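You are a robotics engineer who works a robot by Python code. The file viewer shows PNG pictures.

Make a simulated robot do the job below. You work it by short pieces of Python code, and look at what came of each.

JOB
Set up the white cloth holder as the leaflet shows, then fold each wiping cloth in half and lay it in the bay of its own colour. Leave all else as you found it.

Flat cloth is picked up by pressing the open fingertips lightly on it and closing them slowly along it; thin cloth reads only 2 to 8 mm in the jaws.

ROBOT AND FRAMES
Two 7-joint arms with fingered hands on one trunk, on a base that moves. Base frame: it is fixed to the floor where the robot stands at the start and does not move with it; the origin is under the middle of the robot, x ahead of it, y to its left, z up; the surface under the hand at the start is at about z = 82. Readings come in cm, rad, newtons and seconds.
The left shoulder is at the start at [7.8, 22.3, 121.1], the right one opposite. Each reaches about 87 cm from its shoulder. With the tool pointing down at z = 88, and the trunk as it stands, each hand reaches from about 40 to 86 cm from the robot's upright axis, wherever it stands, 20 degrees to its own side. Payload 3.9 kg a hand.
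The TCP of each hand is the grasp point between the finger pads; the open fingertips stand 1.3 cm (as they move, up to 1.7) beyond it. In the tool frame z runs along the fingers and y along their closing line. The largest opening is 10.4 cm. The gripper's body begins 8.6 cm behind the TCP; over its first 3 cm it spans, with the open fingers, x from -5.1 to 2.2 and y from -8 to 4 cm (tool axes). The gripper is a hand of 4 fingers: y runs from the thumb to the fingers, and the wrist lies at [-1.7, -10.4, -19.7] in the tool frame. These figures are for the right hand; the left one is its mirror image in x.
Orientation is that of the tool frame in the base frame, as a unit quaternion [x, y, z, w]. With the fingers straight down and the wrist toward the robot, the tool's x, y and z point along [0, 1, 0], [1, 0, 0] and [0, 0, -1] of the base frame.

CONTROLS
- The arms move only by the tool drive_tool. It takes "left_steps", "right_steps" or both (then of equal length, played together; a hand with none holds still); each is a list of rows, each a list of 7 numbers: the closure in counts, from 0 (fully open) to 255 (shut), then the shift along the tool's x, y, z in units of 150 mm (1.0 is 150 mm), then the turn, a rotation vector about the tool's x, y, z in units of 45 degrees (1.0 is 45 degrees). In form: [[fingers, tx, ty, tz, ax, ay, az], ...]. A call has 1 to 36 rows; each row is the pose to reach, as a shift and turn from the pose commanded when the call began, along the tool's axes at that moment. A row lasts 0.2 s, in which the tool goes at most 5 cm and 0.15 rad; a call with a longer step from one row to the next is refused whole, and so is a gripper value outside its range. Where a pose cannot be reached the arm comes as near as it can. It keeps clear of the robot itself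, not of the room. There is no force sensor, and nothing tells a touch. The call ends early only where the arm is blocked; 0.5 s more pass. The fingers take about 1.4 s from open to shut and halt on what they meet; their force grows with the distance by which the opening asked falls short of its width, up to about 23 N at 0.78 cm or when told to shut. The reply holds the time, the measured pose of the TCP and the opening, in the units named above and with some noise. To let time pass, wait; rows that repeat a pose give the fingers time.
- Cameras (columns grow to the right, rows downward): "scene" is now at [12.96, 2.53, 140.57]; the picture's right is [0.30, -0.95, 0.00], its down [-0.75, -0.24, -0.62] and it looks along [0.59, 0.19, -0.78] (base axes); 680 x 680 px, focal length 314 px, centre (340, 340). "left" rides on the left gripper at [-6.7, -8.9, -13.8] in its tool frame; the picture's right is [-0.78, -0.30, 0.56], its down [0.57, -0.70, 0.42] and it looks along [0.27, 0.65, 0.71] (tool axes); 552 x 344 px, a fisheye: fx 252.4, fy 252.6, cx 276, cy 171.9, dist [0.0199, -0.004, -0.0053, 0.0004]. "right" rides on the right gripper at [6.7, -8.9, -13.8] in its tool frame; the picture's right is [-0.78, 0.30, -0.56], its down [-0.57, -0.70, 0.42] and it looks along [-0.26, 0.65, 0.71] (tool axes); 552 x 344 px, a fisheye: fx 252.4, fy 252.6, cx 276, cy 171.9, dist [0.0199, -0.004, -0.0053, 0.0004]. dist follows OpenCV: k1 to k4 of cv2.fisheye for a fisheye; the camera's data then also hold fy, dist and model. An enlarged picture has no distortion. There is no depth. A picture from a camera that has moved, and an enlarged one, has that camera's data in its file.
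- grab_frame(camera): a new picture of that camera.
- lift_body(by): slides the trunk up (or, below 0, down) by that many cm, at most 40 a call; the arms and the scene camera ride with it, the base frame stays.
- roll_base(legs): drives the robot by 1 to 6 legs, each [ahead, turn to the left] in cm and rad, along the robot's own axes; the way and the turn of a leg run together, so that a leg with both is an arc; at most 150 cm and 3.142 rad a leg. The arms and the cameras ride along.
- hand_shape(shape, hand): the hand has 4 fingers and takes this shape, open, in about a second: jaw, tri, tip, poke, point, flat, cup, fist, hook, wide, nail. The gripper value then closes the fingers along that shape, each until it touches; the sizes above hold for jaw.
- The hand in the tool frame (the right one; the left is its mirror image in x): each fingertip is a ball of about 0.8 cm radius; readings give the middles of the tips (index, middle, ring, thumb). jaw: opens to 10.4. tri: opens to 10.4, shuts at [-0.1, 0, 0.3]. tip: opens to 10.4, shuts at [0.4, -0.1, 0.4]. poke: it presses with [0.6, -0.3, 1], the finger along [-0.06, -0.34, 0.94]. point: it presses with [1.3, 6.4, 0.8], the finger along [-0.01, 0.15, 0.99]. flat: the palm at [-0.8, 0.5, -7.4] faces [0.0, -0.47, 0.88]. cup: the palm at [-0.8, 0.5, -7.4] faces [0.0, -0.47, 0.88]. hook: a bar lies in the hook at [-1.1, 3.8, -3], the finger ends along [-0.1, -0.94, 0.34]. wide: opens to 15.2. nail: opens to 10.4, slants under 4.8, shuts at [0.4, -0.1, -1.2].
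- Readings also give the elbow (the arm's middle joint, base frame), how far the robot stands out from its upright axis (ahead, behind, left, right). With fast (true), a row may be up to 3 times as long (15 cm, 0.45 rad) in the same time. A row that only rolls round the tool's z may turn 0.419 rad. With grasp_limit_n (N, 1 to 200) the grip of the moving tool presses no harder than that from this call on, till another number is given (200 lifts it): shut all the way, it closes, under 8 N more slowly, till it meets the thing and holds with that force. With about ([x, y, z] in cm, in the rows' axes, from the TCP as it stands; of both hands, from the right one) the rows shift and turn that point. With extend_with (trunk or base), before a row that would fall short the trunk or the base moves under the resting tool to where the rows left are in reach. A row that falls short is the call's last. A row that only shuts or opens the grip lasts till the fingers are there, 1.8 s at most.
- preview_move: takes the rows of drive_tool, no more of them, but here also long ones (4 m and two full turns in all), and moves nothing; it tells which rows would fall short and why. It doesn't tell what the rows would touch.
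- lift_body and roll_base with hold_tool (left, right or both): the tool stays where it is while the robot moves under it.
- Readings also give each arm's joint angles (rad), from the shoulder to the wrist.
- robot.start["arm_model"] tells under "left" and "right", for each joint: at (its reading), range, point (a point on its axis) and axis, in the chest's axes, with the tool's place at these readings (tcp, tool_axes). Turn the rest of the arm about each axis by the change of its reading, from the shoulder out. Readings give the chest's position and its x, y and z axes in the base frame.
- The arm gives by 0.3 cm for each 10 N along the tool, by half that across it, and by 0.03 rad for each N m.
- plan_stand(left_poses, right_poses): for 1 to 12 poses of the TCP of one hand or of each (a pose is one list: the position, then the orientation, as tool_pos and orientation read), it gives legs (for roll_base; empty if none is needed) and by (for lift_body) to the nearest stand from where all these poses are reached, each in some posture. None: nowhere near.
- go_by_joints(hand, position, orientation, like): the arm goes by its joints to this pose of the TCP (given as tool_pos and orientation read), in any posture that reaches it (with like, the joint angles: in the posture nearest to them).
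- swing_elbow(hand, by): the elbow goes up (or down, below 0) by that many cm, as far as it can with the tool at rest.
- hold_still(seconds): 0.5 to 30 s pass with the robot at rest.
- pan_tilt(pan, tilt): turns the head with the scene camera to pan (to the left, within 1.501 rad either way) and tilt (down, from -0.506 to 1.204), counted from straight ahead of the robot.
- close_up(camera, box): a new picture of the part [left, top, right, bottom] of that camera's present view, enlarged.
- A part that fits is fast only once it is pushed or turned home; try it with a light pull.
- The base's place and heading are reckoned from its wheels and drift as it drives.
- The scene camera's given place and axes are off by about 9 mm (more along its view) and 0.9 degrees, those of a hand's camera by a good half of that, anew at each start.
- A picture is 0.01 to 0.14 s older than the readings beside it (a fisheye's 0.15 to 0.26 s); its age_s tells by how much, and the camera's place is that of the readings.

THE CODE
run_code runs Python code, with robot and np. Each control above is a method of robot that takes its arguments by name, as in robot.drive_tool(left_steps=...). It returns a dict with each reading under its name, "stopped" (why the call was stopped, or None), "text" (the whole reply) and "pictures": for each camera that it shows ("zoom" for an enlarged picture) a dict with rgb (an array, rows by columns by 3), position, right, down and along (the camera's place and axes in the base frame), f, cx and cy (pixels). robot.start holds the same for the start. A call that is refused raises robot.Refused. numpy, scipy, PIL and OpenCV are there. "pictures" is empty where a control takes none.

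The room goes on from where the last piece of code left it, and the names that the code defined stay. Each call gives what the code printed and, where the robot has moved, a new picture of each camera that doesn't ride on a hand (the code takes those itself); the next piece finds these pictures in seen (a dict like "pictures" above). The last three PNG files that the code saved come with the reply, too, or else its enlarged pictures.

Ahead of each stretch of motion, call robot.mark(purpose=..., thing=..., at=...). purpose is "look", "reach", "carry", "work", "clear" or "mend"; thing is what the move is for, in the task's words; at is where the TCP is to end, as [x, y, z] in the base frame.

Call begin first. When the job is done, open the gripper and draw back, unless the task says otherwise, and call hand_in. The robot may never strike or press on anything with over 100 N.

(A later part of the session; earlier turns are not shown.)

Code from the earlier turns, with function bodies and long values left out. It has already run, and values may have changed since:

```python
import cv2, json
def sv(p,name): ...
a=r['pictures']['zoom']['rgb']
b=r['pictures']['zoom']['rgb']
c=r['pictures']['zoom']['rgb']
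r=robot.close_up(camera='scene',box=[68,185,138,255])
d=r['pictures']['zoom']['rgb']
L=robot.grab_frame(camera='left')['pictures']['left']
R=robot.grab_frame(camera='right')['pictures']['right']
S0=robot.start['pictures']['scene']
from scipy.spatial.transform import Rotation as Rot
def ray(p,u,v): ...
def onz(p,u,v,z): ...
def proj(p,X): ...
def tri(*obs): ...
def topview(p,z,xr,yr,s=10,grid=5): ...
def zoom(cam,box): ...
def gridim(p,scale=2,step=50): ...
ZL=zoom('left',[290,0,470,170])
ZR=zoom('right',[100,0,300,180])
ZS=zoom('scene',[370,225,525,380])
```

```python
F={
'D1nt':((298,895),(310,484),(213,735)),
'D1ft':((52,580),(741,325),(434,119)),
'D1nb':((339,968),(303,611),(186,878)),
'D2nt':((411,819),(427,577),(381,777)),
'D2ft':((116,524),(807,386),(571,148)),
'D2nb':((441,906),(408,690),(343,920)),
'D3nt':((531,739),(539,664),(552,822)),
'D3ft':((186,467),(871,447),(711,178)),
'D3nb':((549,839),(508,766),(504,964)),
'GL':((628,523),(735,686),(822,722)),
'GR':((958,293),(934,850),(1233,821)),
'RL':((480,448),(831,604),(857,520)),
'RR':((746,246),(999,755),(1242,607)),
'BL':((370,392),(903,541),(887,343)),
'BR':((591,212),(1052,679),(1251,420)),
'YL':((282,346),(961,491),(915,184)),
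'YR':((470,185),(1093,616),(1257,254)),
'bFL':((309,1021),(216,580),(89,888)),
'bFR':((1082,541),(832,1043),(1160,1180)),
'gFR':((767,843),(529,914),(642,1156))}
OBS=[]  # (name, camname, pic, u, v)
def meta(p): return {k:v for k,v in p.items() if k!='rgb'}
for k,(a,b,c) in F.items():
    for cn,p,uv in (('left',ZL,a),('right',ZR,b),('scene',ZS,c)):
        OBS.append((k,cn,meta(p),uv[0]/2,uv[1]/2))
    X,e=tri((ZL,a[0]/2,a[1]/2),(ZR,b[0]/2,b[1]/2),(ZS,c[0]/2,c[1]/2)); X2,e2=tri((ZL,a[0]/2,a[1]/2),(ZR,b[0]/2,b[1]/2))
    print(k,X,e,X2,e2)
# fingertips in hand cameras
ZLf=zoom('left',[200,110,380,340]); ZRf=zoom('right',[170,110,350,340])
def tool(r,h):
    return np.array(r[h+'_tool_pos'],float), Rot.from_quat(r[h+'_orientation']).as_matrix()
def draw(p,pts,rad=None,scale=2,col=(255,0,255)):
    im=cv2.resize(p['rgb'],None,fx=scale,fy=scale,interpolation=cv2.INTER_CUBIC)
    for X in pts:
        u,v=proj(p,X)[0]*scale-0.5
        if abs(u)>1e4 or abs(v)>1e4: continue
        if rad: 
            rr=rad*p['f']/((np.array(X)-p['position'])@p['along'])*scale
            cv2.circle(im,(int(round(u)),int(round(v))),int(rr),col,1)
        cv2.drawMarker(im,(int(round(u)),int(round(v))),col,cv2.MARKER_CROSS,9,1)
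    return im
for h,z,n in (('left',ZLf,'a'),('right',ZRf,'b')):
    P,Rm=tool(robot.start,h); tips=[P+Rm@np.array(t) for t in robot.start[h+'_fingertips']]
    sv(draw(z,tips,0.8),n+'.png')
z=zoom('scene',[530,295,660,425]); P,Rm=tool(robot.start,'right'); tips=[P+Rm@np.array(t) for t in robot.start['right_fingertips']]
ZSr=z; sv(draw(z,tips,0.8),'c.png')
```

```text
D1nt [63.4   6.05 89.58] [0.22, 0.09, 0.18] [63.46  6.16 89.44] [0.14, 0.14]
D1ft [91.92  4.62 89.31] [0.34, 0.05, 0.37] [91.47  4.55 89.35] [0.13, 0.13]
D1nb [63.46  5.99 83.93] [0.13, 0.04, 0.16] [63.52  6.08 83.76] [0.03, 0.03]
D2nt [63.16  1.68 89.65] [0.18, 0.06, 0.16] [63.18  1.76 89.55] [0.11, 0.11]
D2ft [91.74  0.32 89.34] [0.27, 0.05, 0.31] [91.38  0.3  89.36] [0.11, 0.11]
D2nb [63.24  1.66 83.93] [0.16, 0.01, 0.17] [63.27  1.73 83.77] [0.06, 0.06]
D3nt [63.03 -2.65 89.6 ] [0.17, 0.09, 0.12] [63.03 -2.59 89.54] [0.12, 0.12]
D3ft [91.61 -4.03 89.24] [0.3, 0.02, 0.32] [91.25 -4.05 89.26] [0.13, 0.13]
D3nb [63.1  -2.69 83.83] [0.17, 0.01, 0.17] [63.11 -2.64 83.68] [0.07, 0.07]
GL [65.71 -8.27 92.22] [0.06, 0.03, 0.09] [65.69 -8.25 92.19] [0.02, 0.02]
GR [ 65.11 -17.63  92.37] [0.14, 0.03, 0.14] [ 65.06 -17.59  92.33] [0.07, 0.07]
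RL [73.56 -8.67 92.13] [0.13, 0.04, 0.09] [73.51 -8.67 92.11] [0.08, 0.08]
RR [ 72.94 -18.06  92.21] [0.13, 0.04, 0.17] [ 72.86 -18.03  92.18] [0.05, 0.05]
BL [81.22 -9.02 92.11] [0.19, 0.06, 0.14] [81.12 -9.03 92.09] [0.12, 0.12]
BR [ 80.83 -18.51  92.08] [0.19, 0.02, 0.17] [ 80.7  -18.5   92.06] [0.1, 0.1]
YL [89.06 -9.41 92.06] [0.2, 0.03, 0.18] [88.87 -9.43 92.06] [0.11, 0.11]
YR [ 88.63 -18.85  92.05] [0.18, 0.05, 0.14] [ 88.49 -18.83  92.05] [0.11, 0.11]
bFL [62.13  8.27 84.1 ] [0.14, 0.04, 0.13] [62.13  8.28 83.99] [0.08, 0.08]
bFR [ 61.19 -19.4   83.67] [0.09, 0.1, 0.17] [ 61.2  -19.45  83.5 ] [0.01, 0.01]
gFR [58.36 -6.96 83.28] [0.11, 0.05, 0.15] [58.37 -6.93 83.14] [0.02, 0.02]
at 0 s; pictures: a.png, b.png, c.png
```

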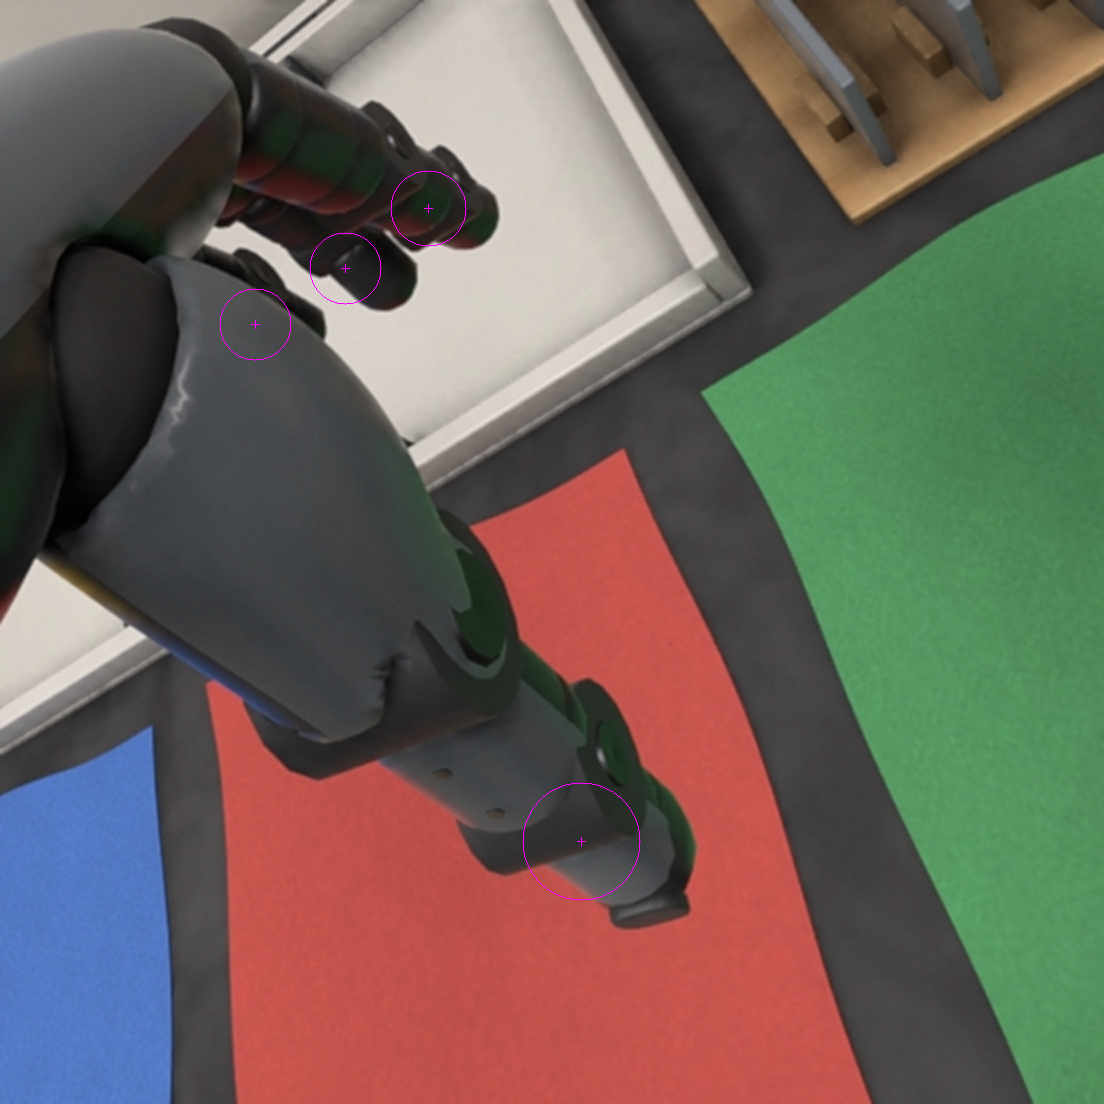

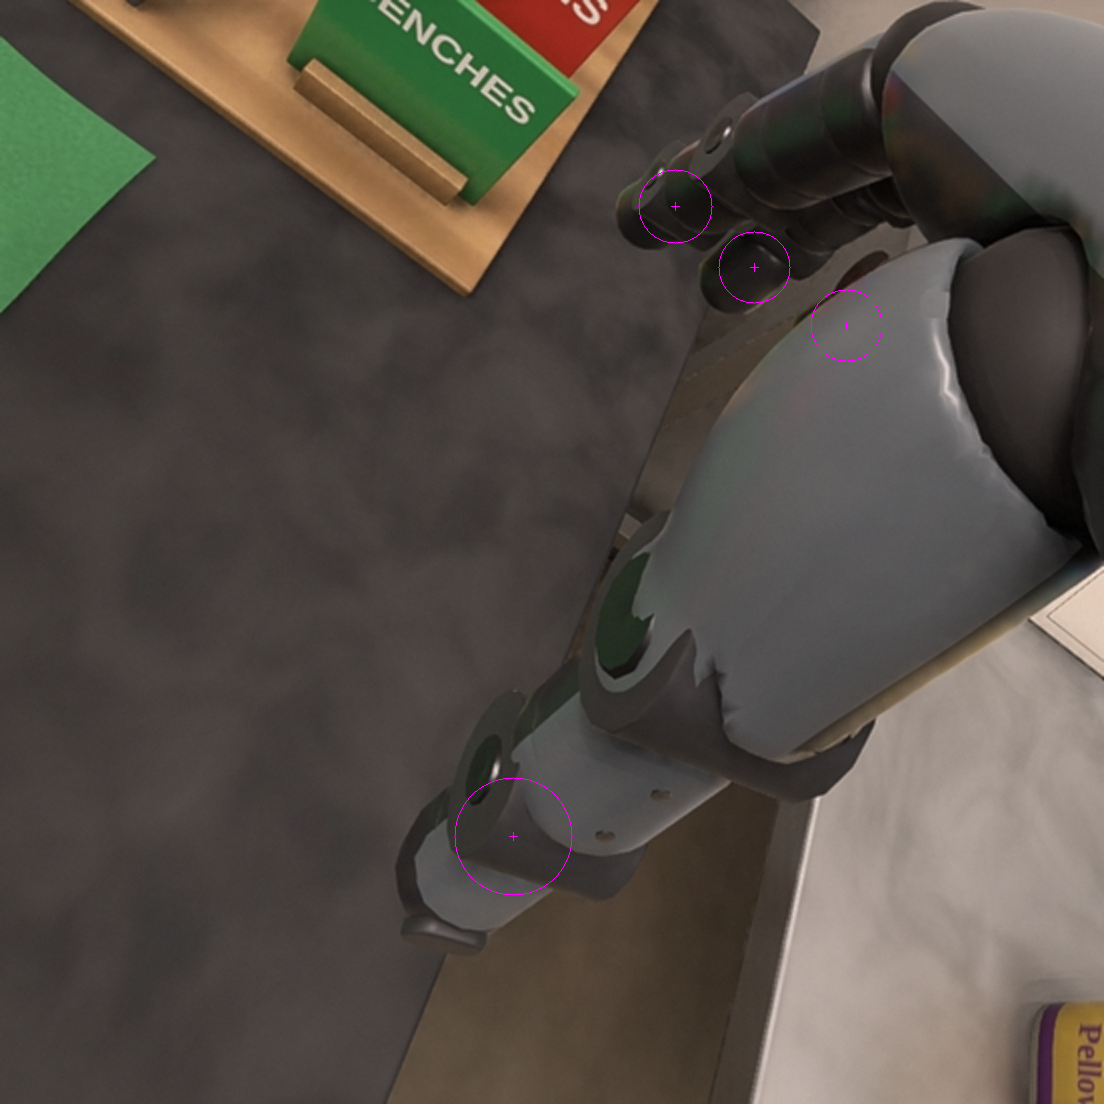

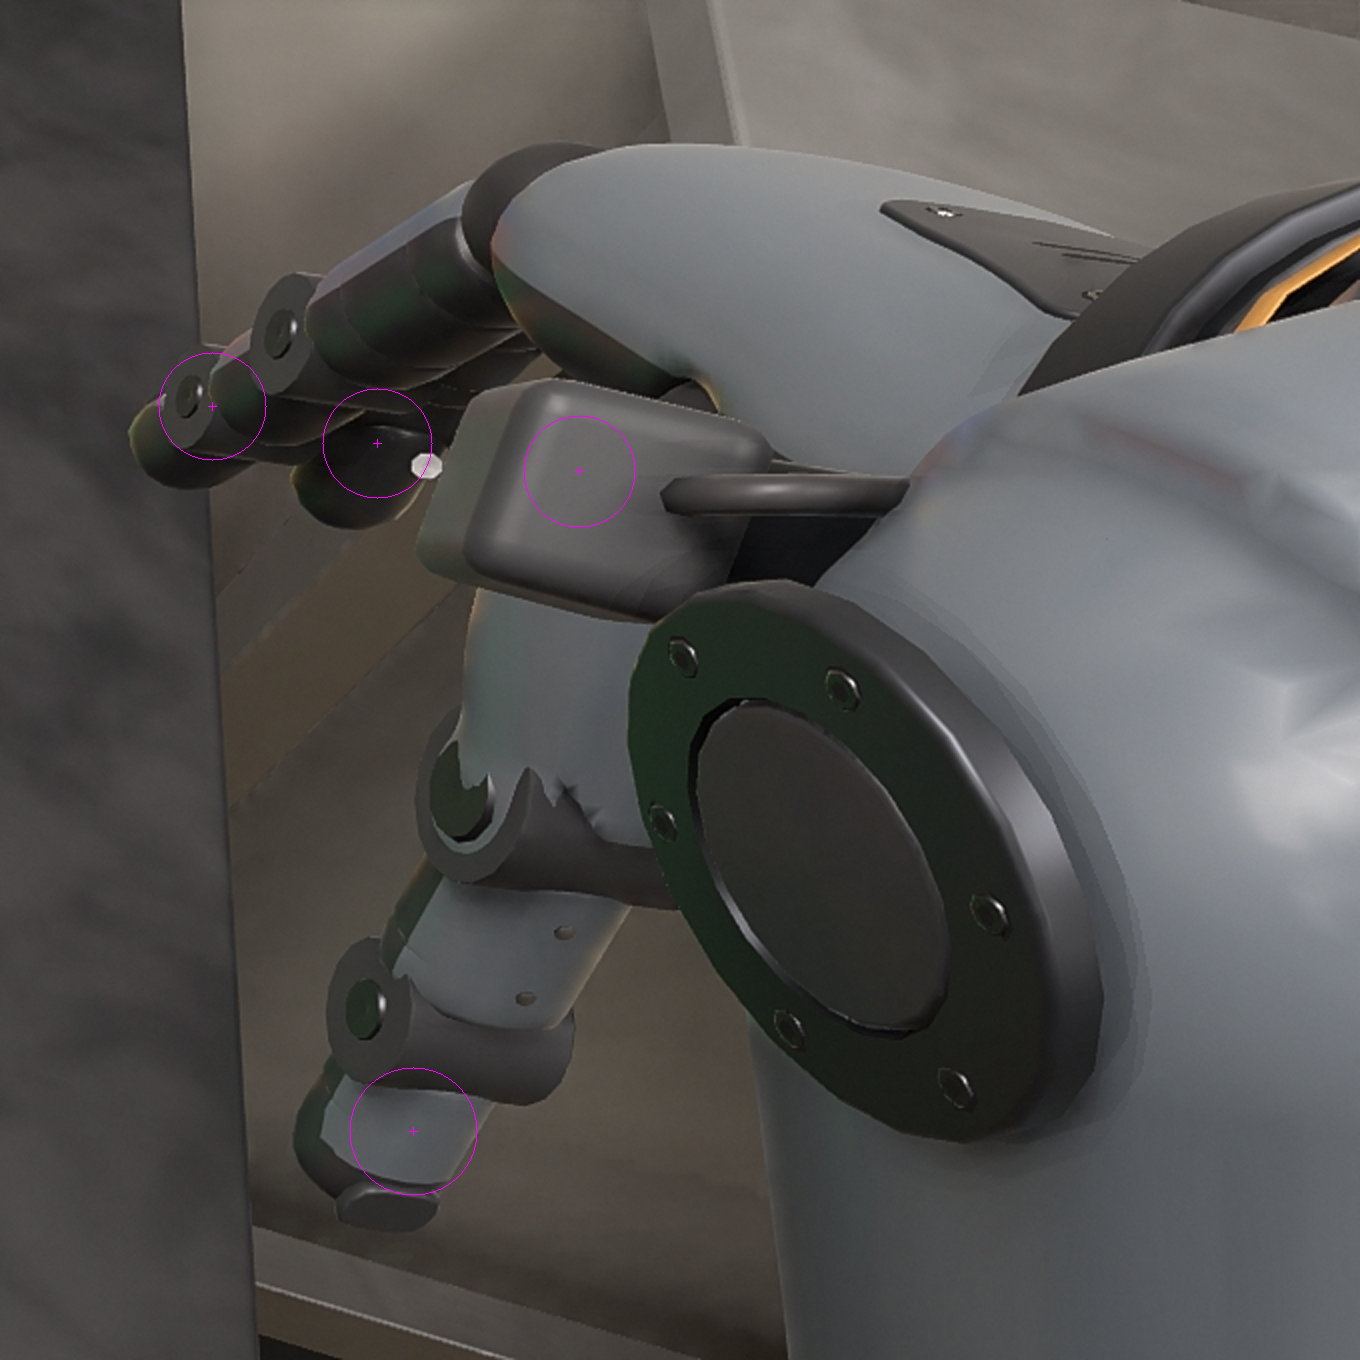

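```python
a=zoom('left',[380,170,552,344]); b=zoom('right',[0,170,172,344]); c=zoom('left',[60,120,330,344]); d=zoom('right',[220,120,490,344])
sv(np.vstack([np.hstack([a['rgb'],b['rgb']]),np.hstack([c['rgb'],d['rgb']])]),'a.png')
sv(topview(S0,0,(-10,130),(-70,130),s=6,grid=10),'b.png')
sv(topview(S0,83,(25,115),(-35,115),s=9,grid=5),'c.png')
```

```text
at 0 s; pictures: a.png, b.png, c.png
```

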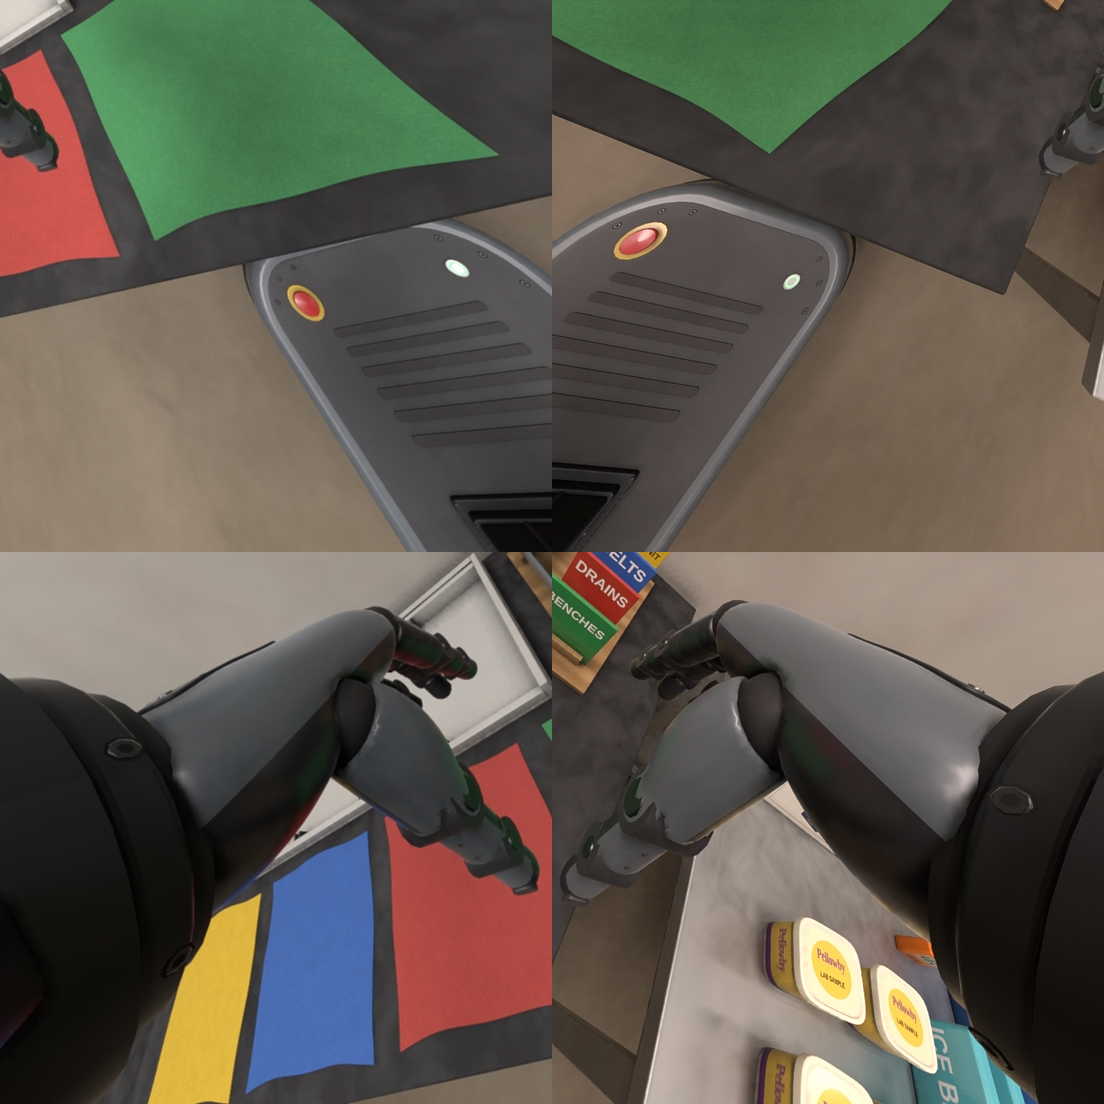

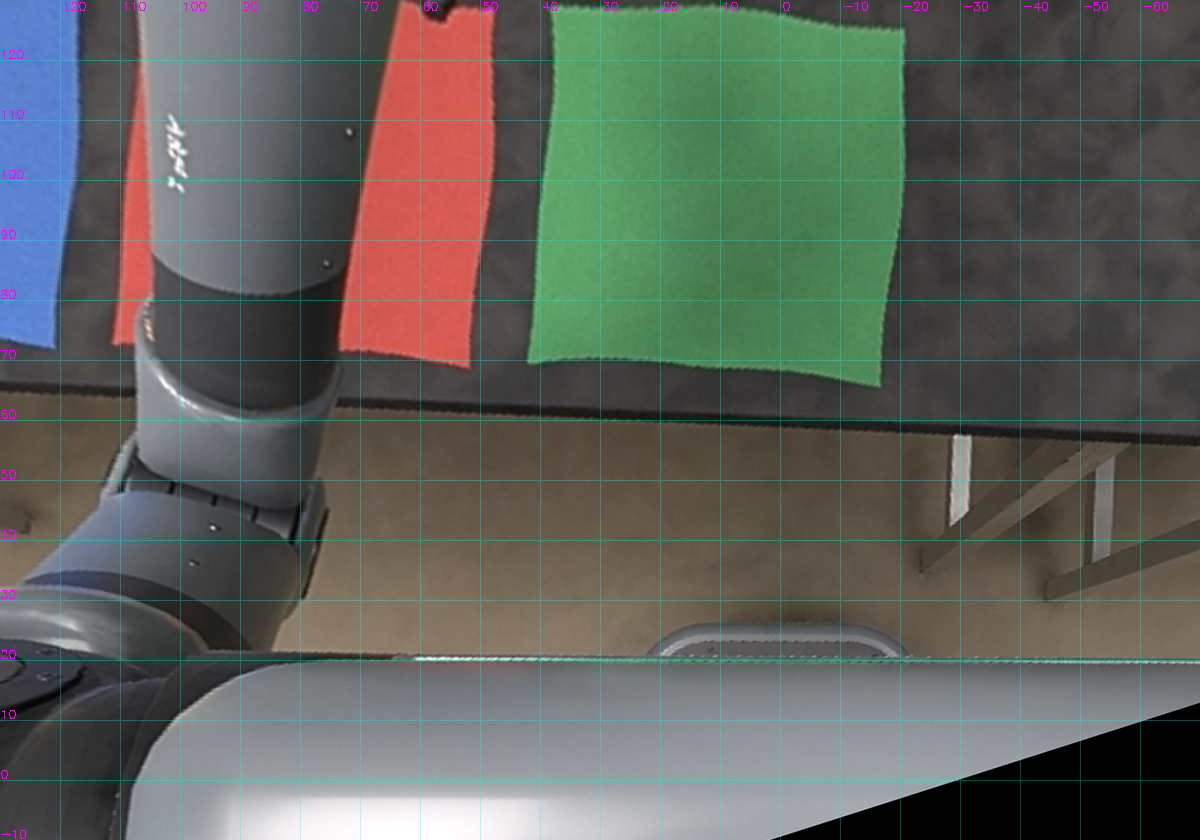

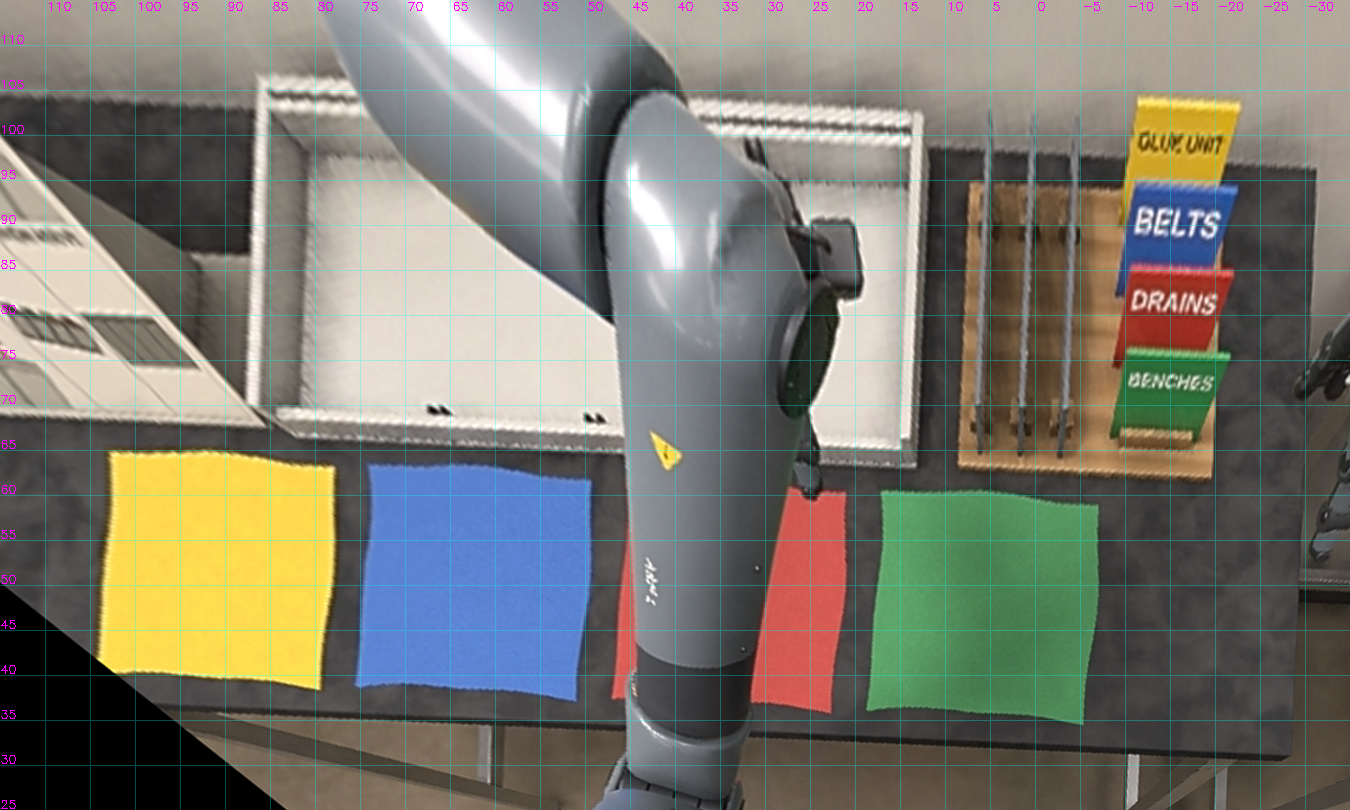

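```python
X,e=tri((a,305,302),(b,640-552,240)); print('estop',X,e)
X2,e=tri((a,457,268),(b,792-552,281)); print('led',X2,e)
zb=X2[2]
print('col',onz(a,450,497,zb),onz(b,638-552,470,zb))
print('cloth corner',tri((a,498,155),(b,769-552,153)))
a2=zoom('left',[300,250,552,344]); b2=zoom('right',[0,250,252,344]); d2=zoom('right',[250,200,420,344]); e2=zoom('left',[400,0,552,150])
sv(np.vstack([np.hstack([a2['rgb'],b2['rgb']]),np.hstack([e2['rgb'],d2['rgb']])]),'a.png')
sv(zoom('scene',[500,250,680,600]),'b.png')
```

```text
estop [15.4  11.39 31.18] [0.3, 0.3]
led [ 14.94 -10.93  30.2 ] [0.23, 0.23]
col [-3.09 11.03 30.2 ] [-3.89 -9.96 30.2 ]
cloth corner (array([34.08, -5.03, 83.38]), [0.12, 0.12])
at 0 s; pictures: a.png, b.png
```

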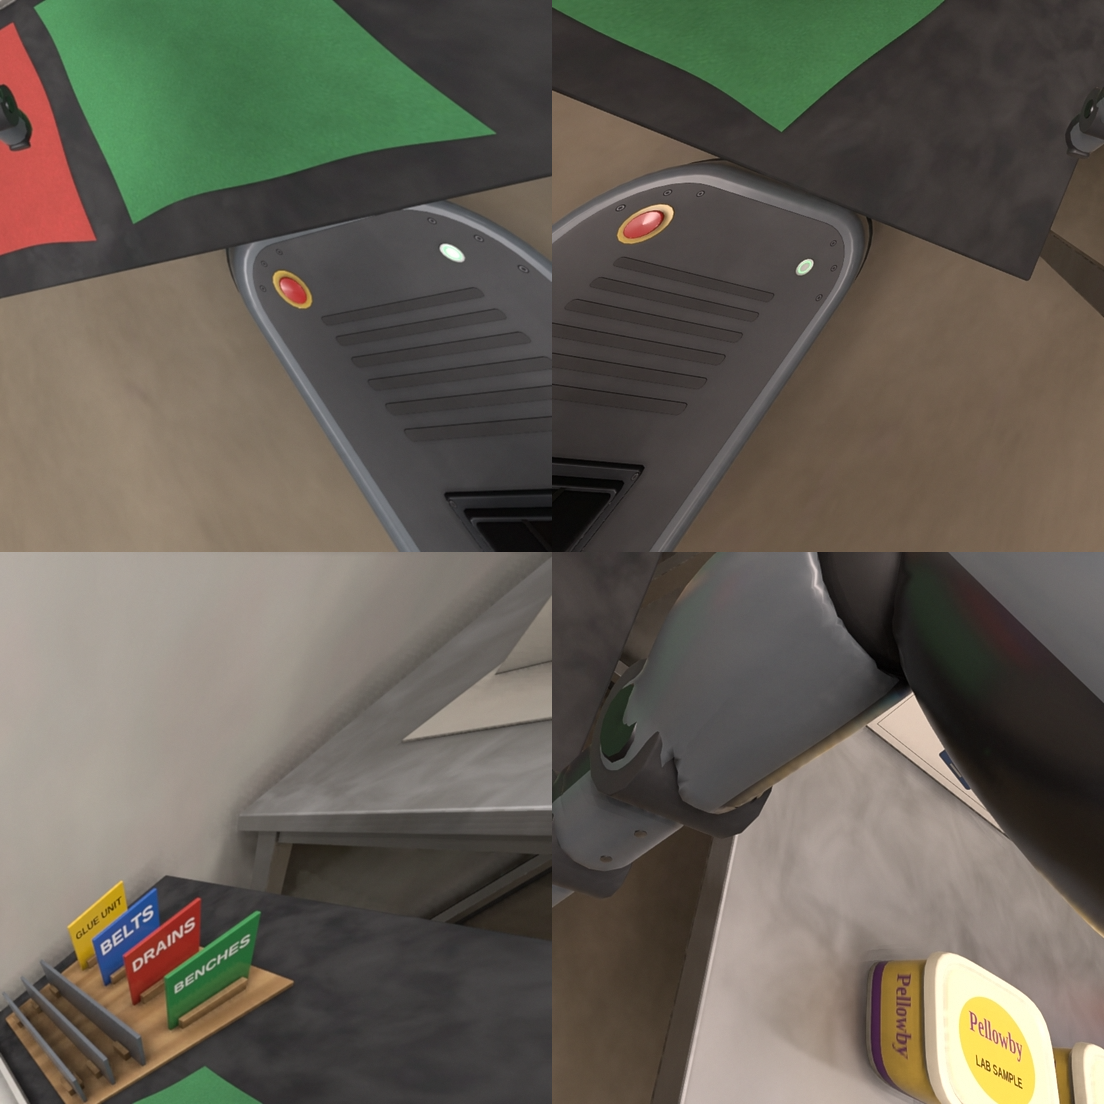

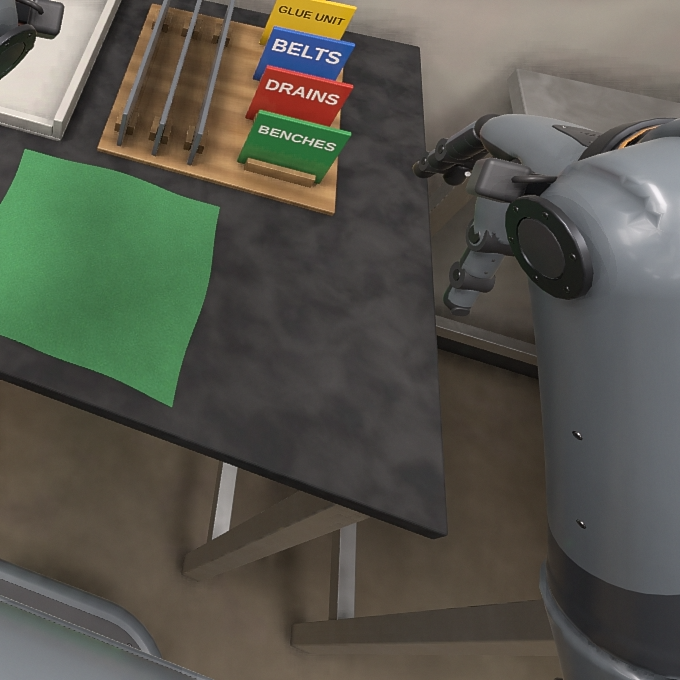

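```python
from scipy.optimize import least_squares
AM=robot.start['arm_model']
def rodr(a,t):
    K=np.array([[0,-a[2],a[1]],[a[2],0,-a[0]],[-a[1],a[0],0]]); return np.eye(3)+np.sin(t)*K+(1-np.cos(t))*K@K
MD={h:dict(at=np.array(AM[h]['at']),pt=np.array(AM[h]['point']),ax=np.array(AM[h]['axis'])/np.linalg.norm(AM[h]['axis'],axis=1)[:,None],tcp=np.array(AM[h]['tcp']),R=np.array(AM[h]['tool_axes']).T,rng=np.array(AM[h]['range'])) for h in AM}
def fk(h,q,full=False):
    m=MD[h]; R=np.eye(3); t=np.zeros(3); pts=[]; axs=[]
    for i in range(7):
        pts.append(R@m['pt'][i]+t); axs.append(R@m['ax'][i])
        Ri=rodr(m['ax'][i],q[i]-m['at'][i]); t=t+R@(m['pt'][i]-Ri@m['pt'][i]); R=R@Ri
    P=R@m['tcp']+t; Rt=R@m['R']
    return (P,Rt,np.array(pts),np.array(axs)) if full else (P,Rt)
def Rz(a): return rodr(np.array([0,0,1.]),a)
def ik(h,P,Rt,st,q0=None,it=60,center=0.05):
    # st=(x,y,heading,chest z)
    Rb=Rz(st[2]); Pc=Rb.T@(np.array(P)-[st[0],st[1],st[3]]); Rc=Rb.T@Rt
    m=MD[h]; q=np.array(m['at'] if q0 is None else q0,float); lo,hi=m['rng'].T; mid=(lo+hi)/2; half=(hi-lo)/2
    for k in range(it):
        p,r,pts,axs=fk(h,q,True)
        e=np.r_[(Pc-p)/30,Rot.from_matrix(Rc@r.T).as_rotvec()]
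        J=np.vstack([np.cross(axs,p-pts).T/30,axs.T])
        w=np.where(((q<=lo+1e-3)|(q>=hi-1e-3)),0.05,1.0)
        Jw=J*w; Ji=(Jw.T@np.linalg.inv(Jw@Jw.T+1e-3*np.eye(6)))*w[:,None]
        g=-((q-mid)/half)**5*center*6
        dq=Ji@e+((np.eye(7)-np.linalg.pinv(J)@J)@g if k<it-8 else 0)
        dq*=min(1,0.3/np.abs(dq).max()) if np.abs(dq).max()>0 else 1
        q=np.clip(q+dq,lo,hi)
    p,r,pts,axs=fk(h,q,True)
    err=np.linalg.norm(Pc-p)+30*np.linalg.norm(Rot.from_matrix(Rc@r.T).as_rotvec())
    return q,err,np.minimum(q-lo,hi-q).min(),Rb@pts[3]+[st[0],st[1],st[3]]
R0d=np.array([[0,1,0],[1,0,0],[0,0,-1.]]).T
def ori(yaw_deg): return Rz(np.radians(yaw_deg))@R0d
TA=-2.8
poses={'D1':([77.6,5.3,88],ori(90+TA)),'D3':([77.3,-3.3,88],ori(90+TA)),'D3up':([77.3,-3.3,97],ori(90+TA)),
's1':([80.5,65,88],ori(90+TA)),'s1u':([80.5,65,97],ori(90+TA)),'s2':([79.7,48,88],ori(90+TA)),'s2u':([79.7,48,97],ori(90+TA)),'s3':([79,31,88],ori(90+TA)),'s3u':([79,31,97],ori(90+TA)),
'G':([65.4,-13,90],ori(TA)),'Y':([88.8,-14,90],ori(TA)),'Yu':([88.8,-14,102],ori(TA)),'l1':([97.5,72,90],ori(TA)),'l1u':([97.5,72,98],ori(TA)),'l2':([96.7,55,90],ori(TA)),'l4':([95,21,90],ori(TA)),'l4u':([95,21,98],ori(TA))}
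for st in [(24,46,.6,121),(24,46,.6,131),(22,44,.7,125),(24,42,.5,121)]:
    print(st)
    for k,(P,Rt) in poses.items():
        q,err,mg,el=ik('right',P,Rt,st); print('  ',k,q,round(err,2),round(mg,2),el)
r=robot.plan_stand(right_poses=[list(poses[k][0])+list(Rot.from_matrix(poses[k][1]).as_quat()) for k in ('D1','D3up','s1','s1u','s3u','G','Y','Yu','l1','l1u','l4u')]); print(r['text'])
```

```text
(24, 46, 0.6, 121)
   D1 [-0.67  0.95  0.82  1.52  1.78 -1.65 -1.53] 0.0 0.36 [ 44.94   4.57 109.73]
   D3 [-0.63  1.11  0.79  1.12  1.85 -1.72 -1.79] 0.0 0.29 [ 48.56   4.18 112.68]
   D3up [-0.74  1.16  1.    1.22  1.9  -1.85 -1.65] 0.0 0.16 [ 47.61   3.19 115.5 ]
   s1 [ 0.44  0.83 -0.53  1.87  1.09 -1.12 -0.22] 0.0 0.64 [ 64.96  23.68 104.03]
   s1u [ 0.6   1.01 -0.54  1.98  1.28 -1.17 -0.1 ] 0.0 0.54 [ 68.18  22.6  109.94]
   s2 [-0.09  1.07 -0.07  2.12  1.35 -1.11 -0.49] 0.0 0.4 [ 57.37  11.19 106.68]
   s2u [-0.06  1.28  0.07  2.2   1.56 -1.14 -0.38] 0.0 0.31 [ 59.56   9.64 112.67]
   s3 [-0.51  0.93  0.45  2.08  1.57 -1.32 -0.92] 0.0 0.43 [ 47.7    6.71 106.58]
   s3u [-0.53  1.03  0.66  2.16  1.72 -1.43 -0.79] 0.0 0.35 [ 49.02   5.51 109.56]
   G [-0.59  0.34  1.45  1.78  1.05 -1.47 -0.59] 0.0 0.53 [34.76 12.91 99.54]
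   Y [-0.26  0.94  1.06  1.06  0.95 -1.21 -0.49] 0.0 0.79 [ 52.47   8.52 106.35]
   Yu [-0.34  1.08  1.16  1.15  1.01 -1.4  -0.37] 0.0 0.6 [ 52.7    6.36 110.63]
   l1 [ 0.9   0.29 -0.53  0.97  0.09 -1.38  1.18] 0.0 0.63 [ 65.18  43.95 105.97]
   l1u [ 0.98  0.32 -0.48  1.08  0.12 -1.54  1.11] 0.0 0.47 [ 66.53  44.28 108.23]
   l2 [ 0.45  0.46 -0.23  1.56  0.04 -1.5   0.94] 0.0 0.51 [61.75 31.53 98.94]
   l4 [-0.27  0.84  0.36  1.85  0.56 -1.22  0.58] 0.0 0.66 [ 51.35  10.75 102.75]
   l4u [-0.34  1.06  0.46  1.94  0.76 -1.3   0.67] 0.0 0.57 [ 52.93   7.62 108.25]
(24, 46, 0.6, 131)
   D1 [-0.54  0.92  0.6   1.32  1.71 -1.52 -1.7 ] 0.0 0.49 [ 46.73   6.3  116.91]
   D3 [-0.39  1.08  0.52  0.82  1.77 -1.62 -2.  ] 0.0 0.39 [ 52.33   6.81 119.3 ]
   D3up [-0.61  1.11  0.76  1.1   1.84 -1.71 -1.81] 0.0 0.3 [ 48.78   4.34 122.37]
   s1 [ 0.35  0.65 -0.54  1.67  0.97 -1.01 -0.4 ] 0.0 0.84 [ 61.5   25.71 109.66]
   s1u [ 0.43  0.81 -0.53  1.86  1.08 -1.11 -0.24] 0.0 0.66 [ 64.57  23.85 113.47]
   s2 [-0.09  0.87 -0.19  1.93  1.19 -1.04 -0.66] 0.0 0.58 [ 54.99  13.89 111.68]
   s2u [-0.09  1.04 -0.09  2.1   1.33 -1.11 -0.5 ] 0.0 0.41 [ 57.11  11.42 116.1 ]
   s3 [-0.44  0.84  0.25  1.9   1.45 -1.2  -1.07] 0.0 0.61 [ 47.42   8.75 113.53]
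   s3u [-0.5   0.93  0.43  2.07  1.55 -1.31 -0.93] 0.0 0.45 [ 47.61   6.87 116.29]
   G [-0.48  0.28  1.41  1.6   0.96 -1.33 -0.77] 0.0 0.67 [ 36.45  15.7  107.08]
   Y [-0.16  0.93  0.94  0.78  1.02 -1.   -0.67] 0.0 0.74 [ 54.42  10.02 115.6 ]
   Yu [-0.28  0.95  1.08  1.09  0.96 -1.25 -0.47] 0.0 0.76 [ 52.32   8.1  116.9 ]
   l1 [ 0.9   0.22 -0.68  0.68  0.11 -1.11  1.3 ] 0.0 0.62 [ 63.76  45.51 115.29]
   l1u [ 0.89  0.28 -0.55  0.93  0.09 -1.33  1.2 ] 0.0 0.67 [ 64.87  44.03 115.61]
   l2 [ 0.39  0.41 -0.29  1.36 -0.04 -1.25  1.01] 0.0 0.75 [ 59.56  31.64 107.29]
   l4 [-0.22  0.67  0.27  1.67  0.4  -1.03  0.51] 0.0 0.85 [ 49.96  14.3  108.86]
   l4u [-0.26  0.8   0.34  1.82  0.52 -1.19  0.56] 0.0 0.69 [ 50.97  11.61 111.65]
(22, 44, 0.7, 125)
   D1 [-0.66  0.87  0.83  1.44  1.71 -1.62 -1.59] 0.0 0.39 [ 45.4    5.42 111.91]
   D3 [-0.61  1.04  0.8   1.01  1.78 -1.69 -1.86] 0.0 0.32 [ 49.61   5.11 114.95]
   D3up [-0.75  1.07  1.01  1.17  1.83 -1.81 -1.7 ] 0.0 0.2 [ 47.86   3.66 117.61]
   s1 [ 0.34  0.79 -0.43  1.77  1.05 -1.09 -0.31] 0.0 0.74 [ 62.96  24.69 106.09]
   s1u [ 0.45  0.98 -0.43  1.91  1.2  -1.15 -0.16] 0.0 0.61 [ 66.32  23.2  111.34]
   s2 [-0.17  0.96 -0.01  2.02  1.28 -1.1  -0.56] 0.0 0.49 [ 56.05  12.44 108.33]
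   s2u [-0.18  1.17  0.12  2.14  1.47 -1.13 -0.43] 0.0 0.37 [ 58.43  10.38 113.99]
   s3 [-0.52  0.82  0.46  2.    1.48 -1.31 -0.98] 0.0 0.52 [ 47.14   8.07 108.31]
   s3u [-0.56  0.91  0.65  2.11  1.62 -1.42 -0.84] 0.0 0.4 [ 48.23   6.53 111.14]
   G [-0.56  0.27  1.5   1.72  0.99 -1.42 -0.65] 0.0 0.59 [ 35.13  14.02 102.27]
   Y [-0.28  0.9   1.14  0.94  0.93 -1.14 -0.56] 0.0 0.87 [ 53.09   9.39 109.78]
   Yu [-0.33  0.99  1.27  1.11  0.9  -1.38 -0.44] 0.0 0.63 [ 53.27   7.8  112.49]
   l1 [ 0.88  0.3  -0.45  0.82  0.03 -1.26  1.18] 0.0 0.7 [ 63.44  45.24 109.63]
   l1u [ 0.92  0.33 -0.37  0.97  0.04 -1.44  1.09] 0.0 0.57 [ 64.51  45.14 111.  ]
   l2 [ 0.39  0.45 -0.14  1.46 -0.01 -1.39  0.93] 0.0 0.62 [ 60.04  32.2  102.15]
   l4 [-0.27  0.7   0.44  1.76  0.46 -1.17  0.5 ] 0.0 0.75 [ 50.56  13.42 103.95]
   l4u [-0.33  0.88  0.51  1.87  0.62 -1.3   0.59] 0.0 0.64 [ 52.16  10.16 108.12]
(24, 42, 0.5, 121)
   D1 [-0.57  1.02  0.65  1.66  1.8  -1.55 -1.4 ] 0.0 0.46 [ 43.81  -1.04 109.73]
   D3 [-0.56  1.13  0.66  1.35  1.87 -1.63 -1.63] 0.0 0.38 [ 45.69  -1.57 111.98]
   D3up [-0.65  1.19  0.88  1.43  1.94 -1.76 -1.5 ] 0.0 0.25 [ 45.14  -2.49 114.8 ]
   s1 [ 0.67  0.65 -0.71  1.68  1.07 -1.11 -0.21] 0.0 0.83 [ 65.24  23.5  104.4 ]
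   s1u [ 0.84  0.8  -0.73  1.79  1.23 -1.17 -0.09] 0.0 0.72 [ 68.35  22.53 109.96]
   s2 [ 0.24  0.99 -0.37  2.03  1.26 -1.12 -0.4 ] 0.0 0.48 [ 59.43   9.58 105.45]
   s2u [ 0.36  1.17 -0.32  2.12  1.46 -1.17 -0.28] 0.0 0.39 [ 61.99   8.19 111.14]
   s3 [-0.28  1.11  0.15  2.08  1.57 -1.18 -0.78] 0.0 0.43 [ 50.55   1.33 108.62]
   s3u [-0.3   1.23  0.36  2.16  1.73 -1.27 -0.67] 0.0 0.36 [ 51.63   0.18 112.44]
   G [-0.55  0.29  1.28  1.99  0.99 -1.46 -0.46] 0.0 0.53 [31.86  9.8  98.06]
   Y [-0.22  0.87  0.86  1.3   0.92 -1.2  -0.29] 0.0 0.8 [ 48.91   3.42 104.25]
   Yu [-0.34  1.08  0.94  1.39  1.08 -1.35 -0.15] 0.0 0.66 [ 48.7   -0.01 110.  ]
   l1 [ 1.31  0.15 -1.25  0.5   0.74 -1.12  1.35] 0.0 0.46 [ 64.11  44.61 114.37]
   l1u [ 1.29  0.18 -0.83  0.65  0.42 -1.34  1.22] 0.0 0.58 [ 65.    43.76 115.06]
   l2 [ 0.66  0.39 -0.44  1.36  0.07 -1.46  1.03] 0.0 0.55 [ 62.82  29.38 101.48]
   l4 [-0.03  0.78  0.15  1.83  0.44 -1.3   0.62] 0.0 0.68 [ 52.57   8.68 100.65]
   l4u [-0.07  1.12  0.15  1.93  0.71 -1.33  0.8 ] 0.0 0.58 [ 54.76   3.46 108.67]
legs: [[0.0, 0.983], [54.08, 0.0], [0.0, -0.459]]
by: 0.0
at 0 s; pictures: scene
```

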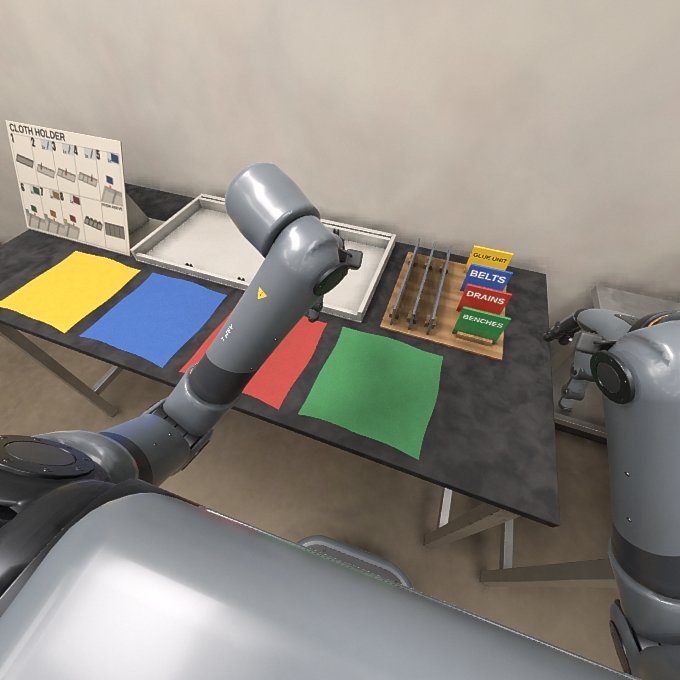

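```python
robot.mark(purpose='look',thing='floor on the way to the cloth holder',at=robot.start['right_tool_pos'])
r=robot.pan_tilt(pan=1.4,tilt=0.7); print(r['text'])
```

```text
clock: 1.7
left_tool_pos: [49.05, 17.34, 105.04]
left_orientation: [0.707, 0.707, 0.0, 0.0]
left_gripper_width: 10.36
left_shape: jaw
left_fingertips: [[-1.22, 5.87, 0.29], [1.14, 6.01, 0.34], [3.5, 5.95, -0.04], [0.05, -6.02, 0.07]]
left_joint angles: [0.384, 0.389, -0.29, 2.382, 0.251, -2.0, 0.602]
left_elbow: [21.16, 31.51, 97.38]
right_tool_pos: [45.83, -19.98, 103.79]
right_orientation: [0.707, 0.707, 0.0, 0.0]
right_gripper_width: 10.36
right_shape: jaw
right_fingertips: [[1.2, 5.92, 0.29], [-1.12, 6.07, 0.47], [-3.49, 5.88, -0.03], [0.01, -6.04, 0.07]]
right_joint angles: [0.243, 0.398, -0.23, 2.501, 0.246, -1.993, 0.543]
right_elbow: [17.21, -32.48, 95.64]
trunk travel left (down, up): [-66.3, 27.7]
robot x, y, heading: [0.28, -0.11, -0.002]
stands out: [56.8, 23.5, 38.5, 39.3]
chest position: [0.04, -0.01, 120.95]
chest axes: [[1.0, 0.0, -0.0001], [0.0, 1.0, 0.0], [0.0001, 0.0, 1.0]]
head pan, tilt: [1.4, 0.7]
at 2 s; pictures: scene
```

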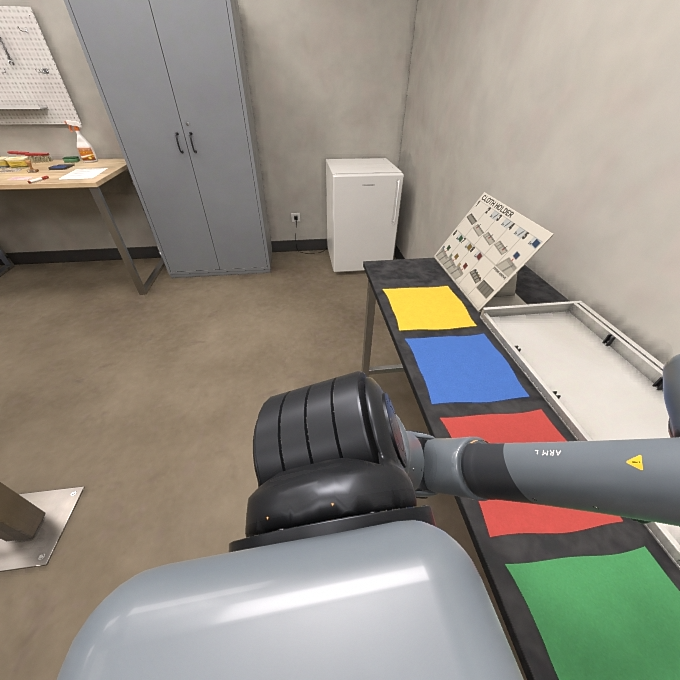

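```python
S1=seen['scene']; print(meta(S1))
print('post',onz(S1,85,487,0),onz(S1,48,563,0),onz(S1,45,515,0))
print('leaflet',onz(S1,480,312,83),onz(S1,434,256,83))
sv(topview(S1,0,(-130,110),(-10,230),s=4,grid=20),'a.png')
ZT=zoom('scene',[470,270,680,480]); sv(cv2.resize(ZT['rgb'],None,fx=2,fy=2,interpolation=cv2.INTER_CUBIC),'b.png')
print('leaflet top right',tri((S1,554,233),(S0,121,141)), 'tl',tri((S1,485,192),(S0,6,120)))
```

```text
{'position': array([  6.63,   9.34, 142.39]), 'right': array([ 0.99, -0.17, -0.  ]), 'down': array([-0.11, -0.63, -0.77]), 'along': array([ 0.13,  0.75, -0.64]), 'f': 314.3, 'cx': 340.0, 'cy': 340.0, 'age_s': 0.016}
post [-95.81  94.07   0.  ] [-96.94  64.86   0.  ] [-107.28   84.03    0.  ]
leaflet [66.4 85.2 83. ] [ 68.1  127.44  83.  ]
leaflet top right (array([ 94.44,  98.66, 102.66]), [0.34, 0.34]) tl (array([ 92.32, 140.2 , 104.81]), [0.48, 0.48])
at 2 s; pictures: a.png, b.png
```

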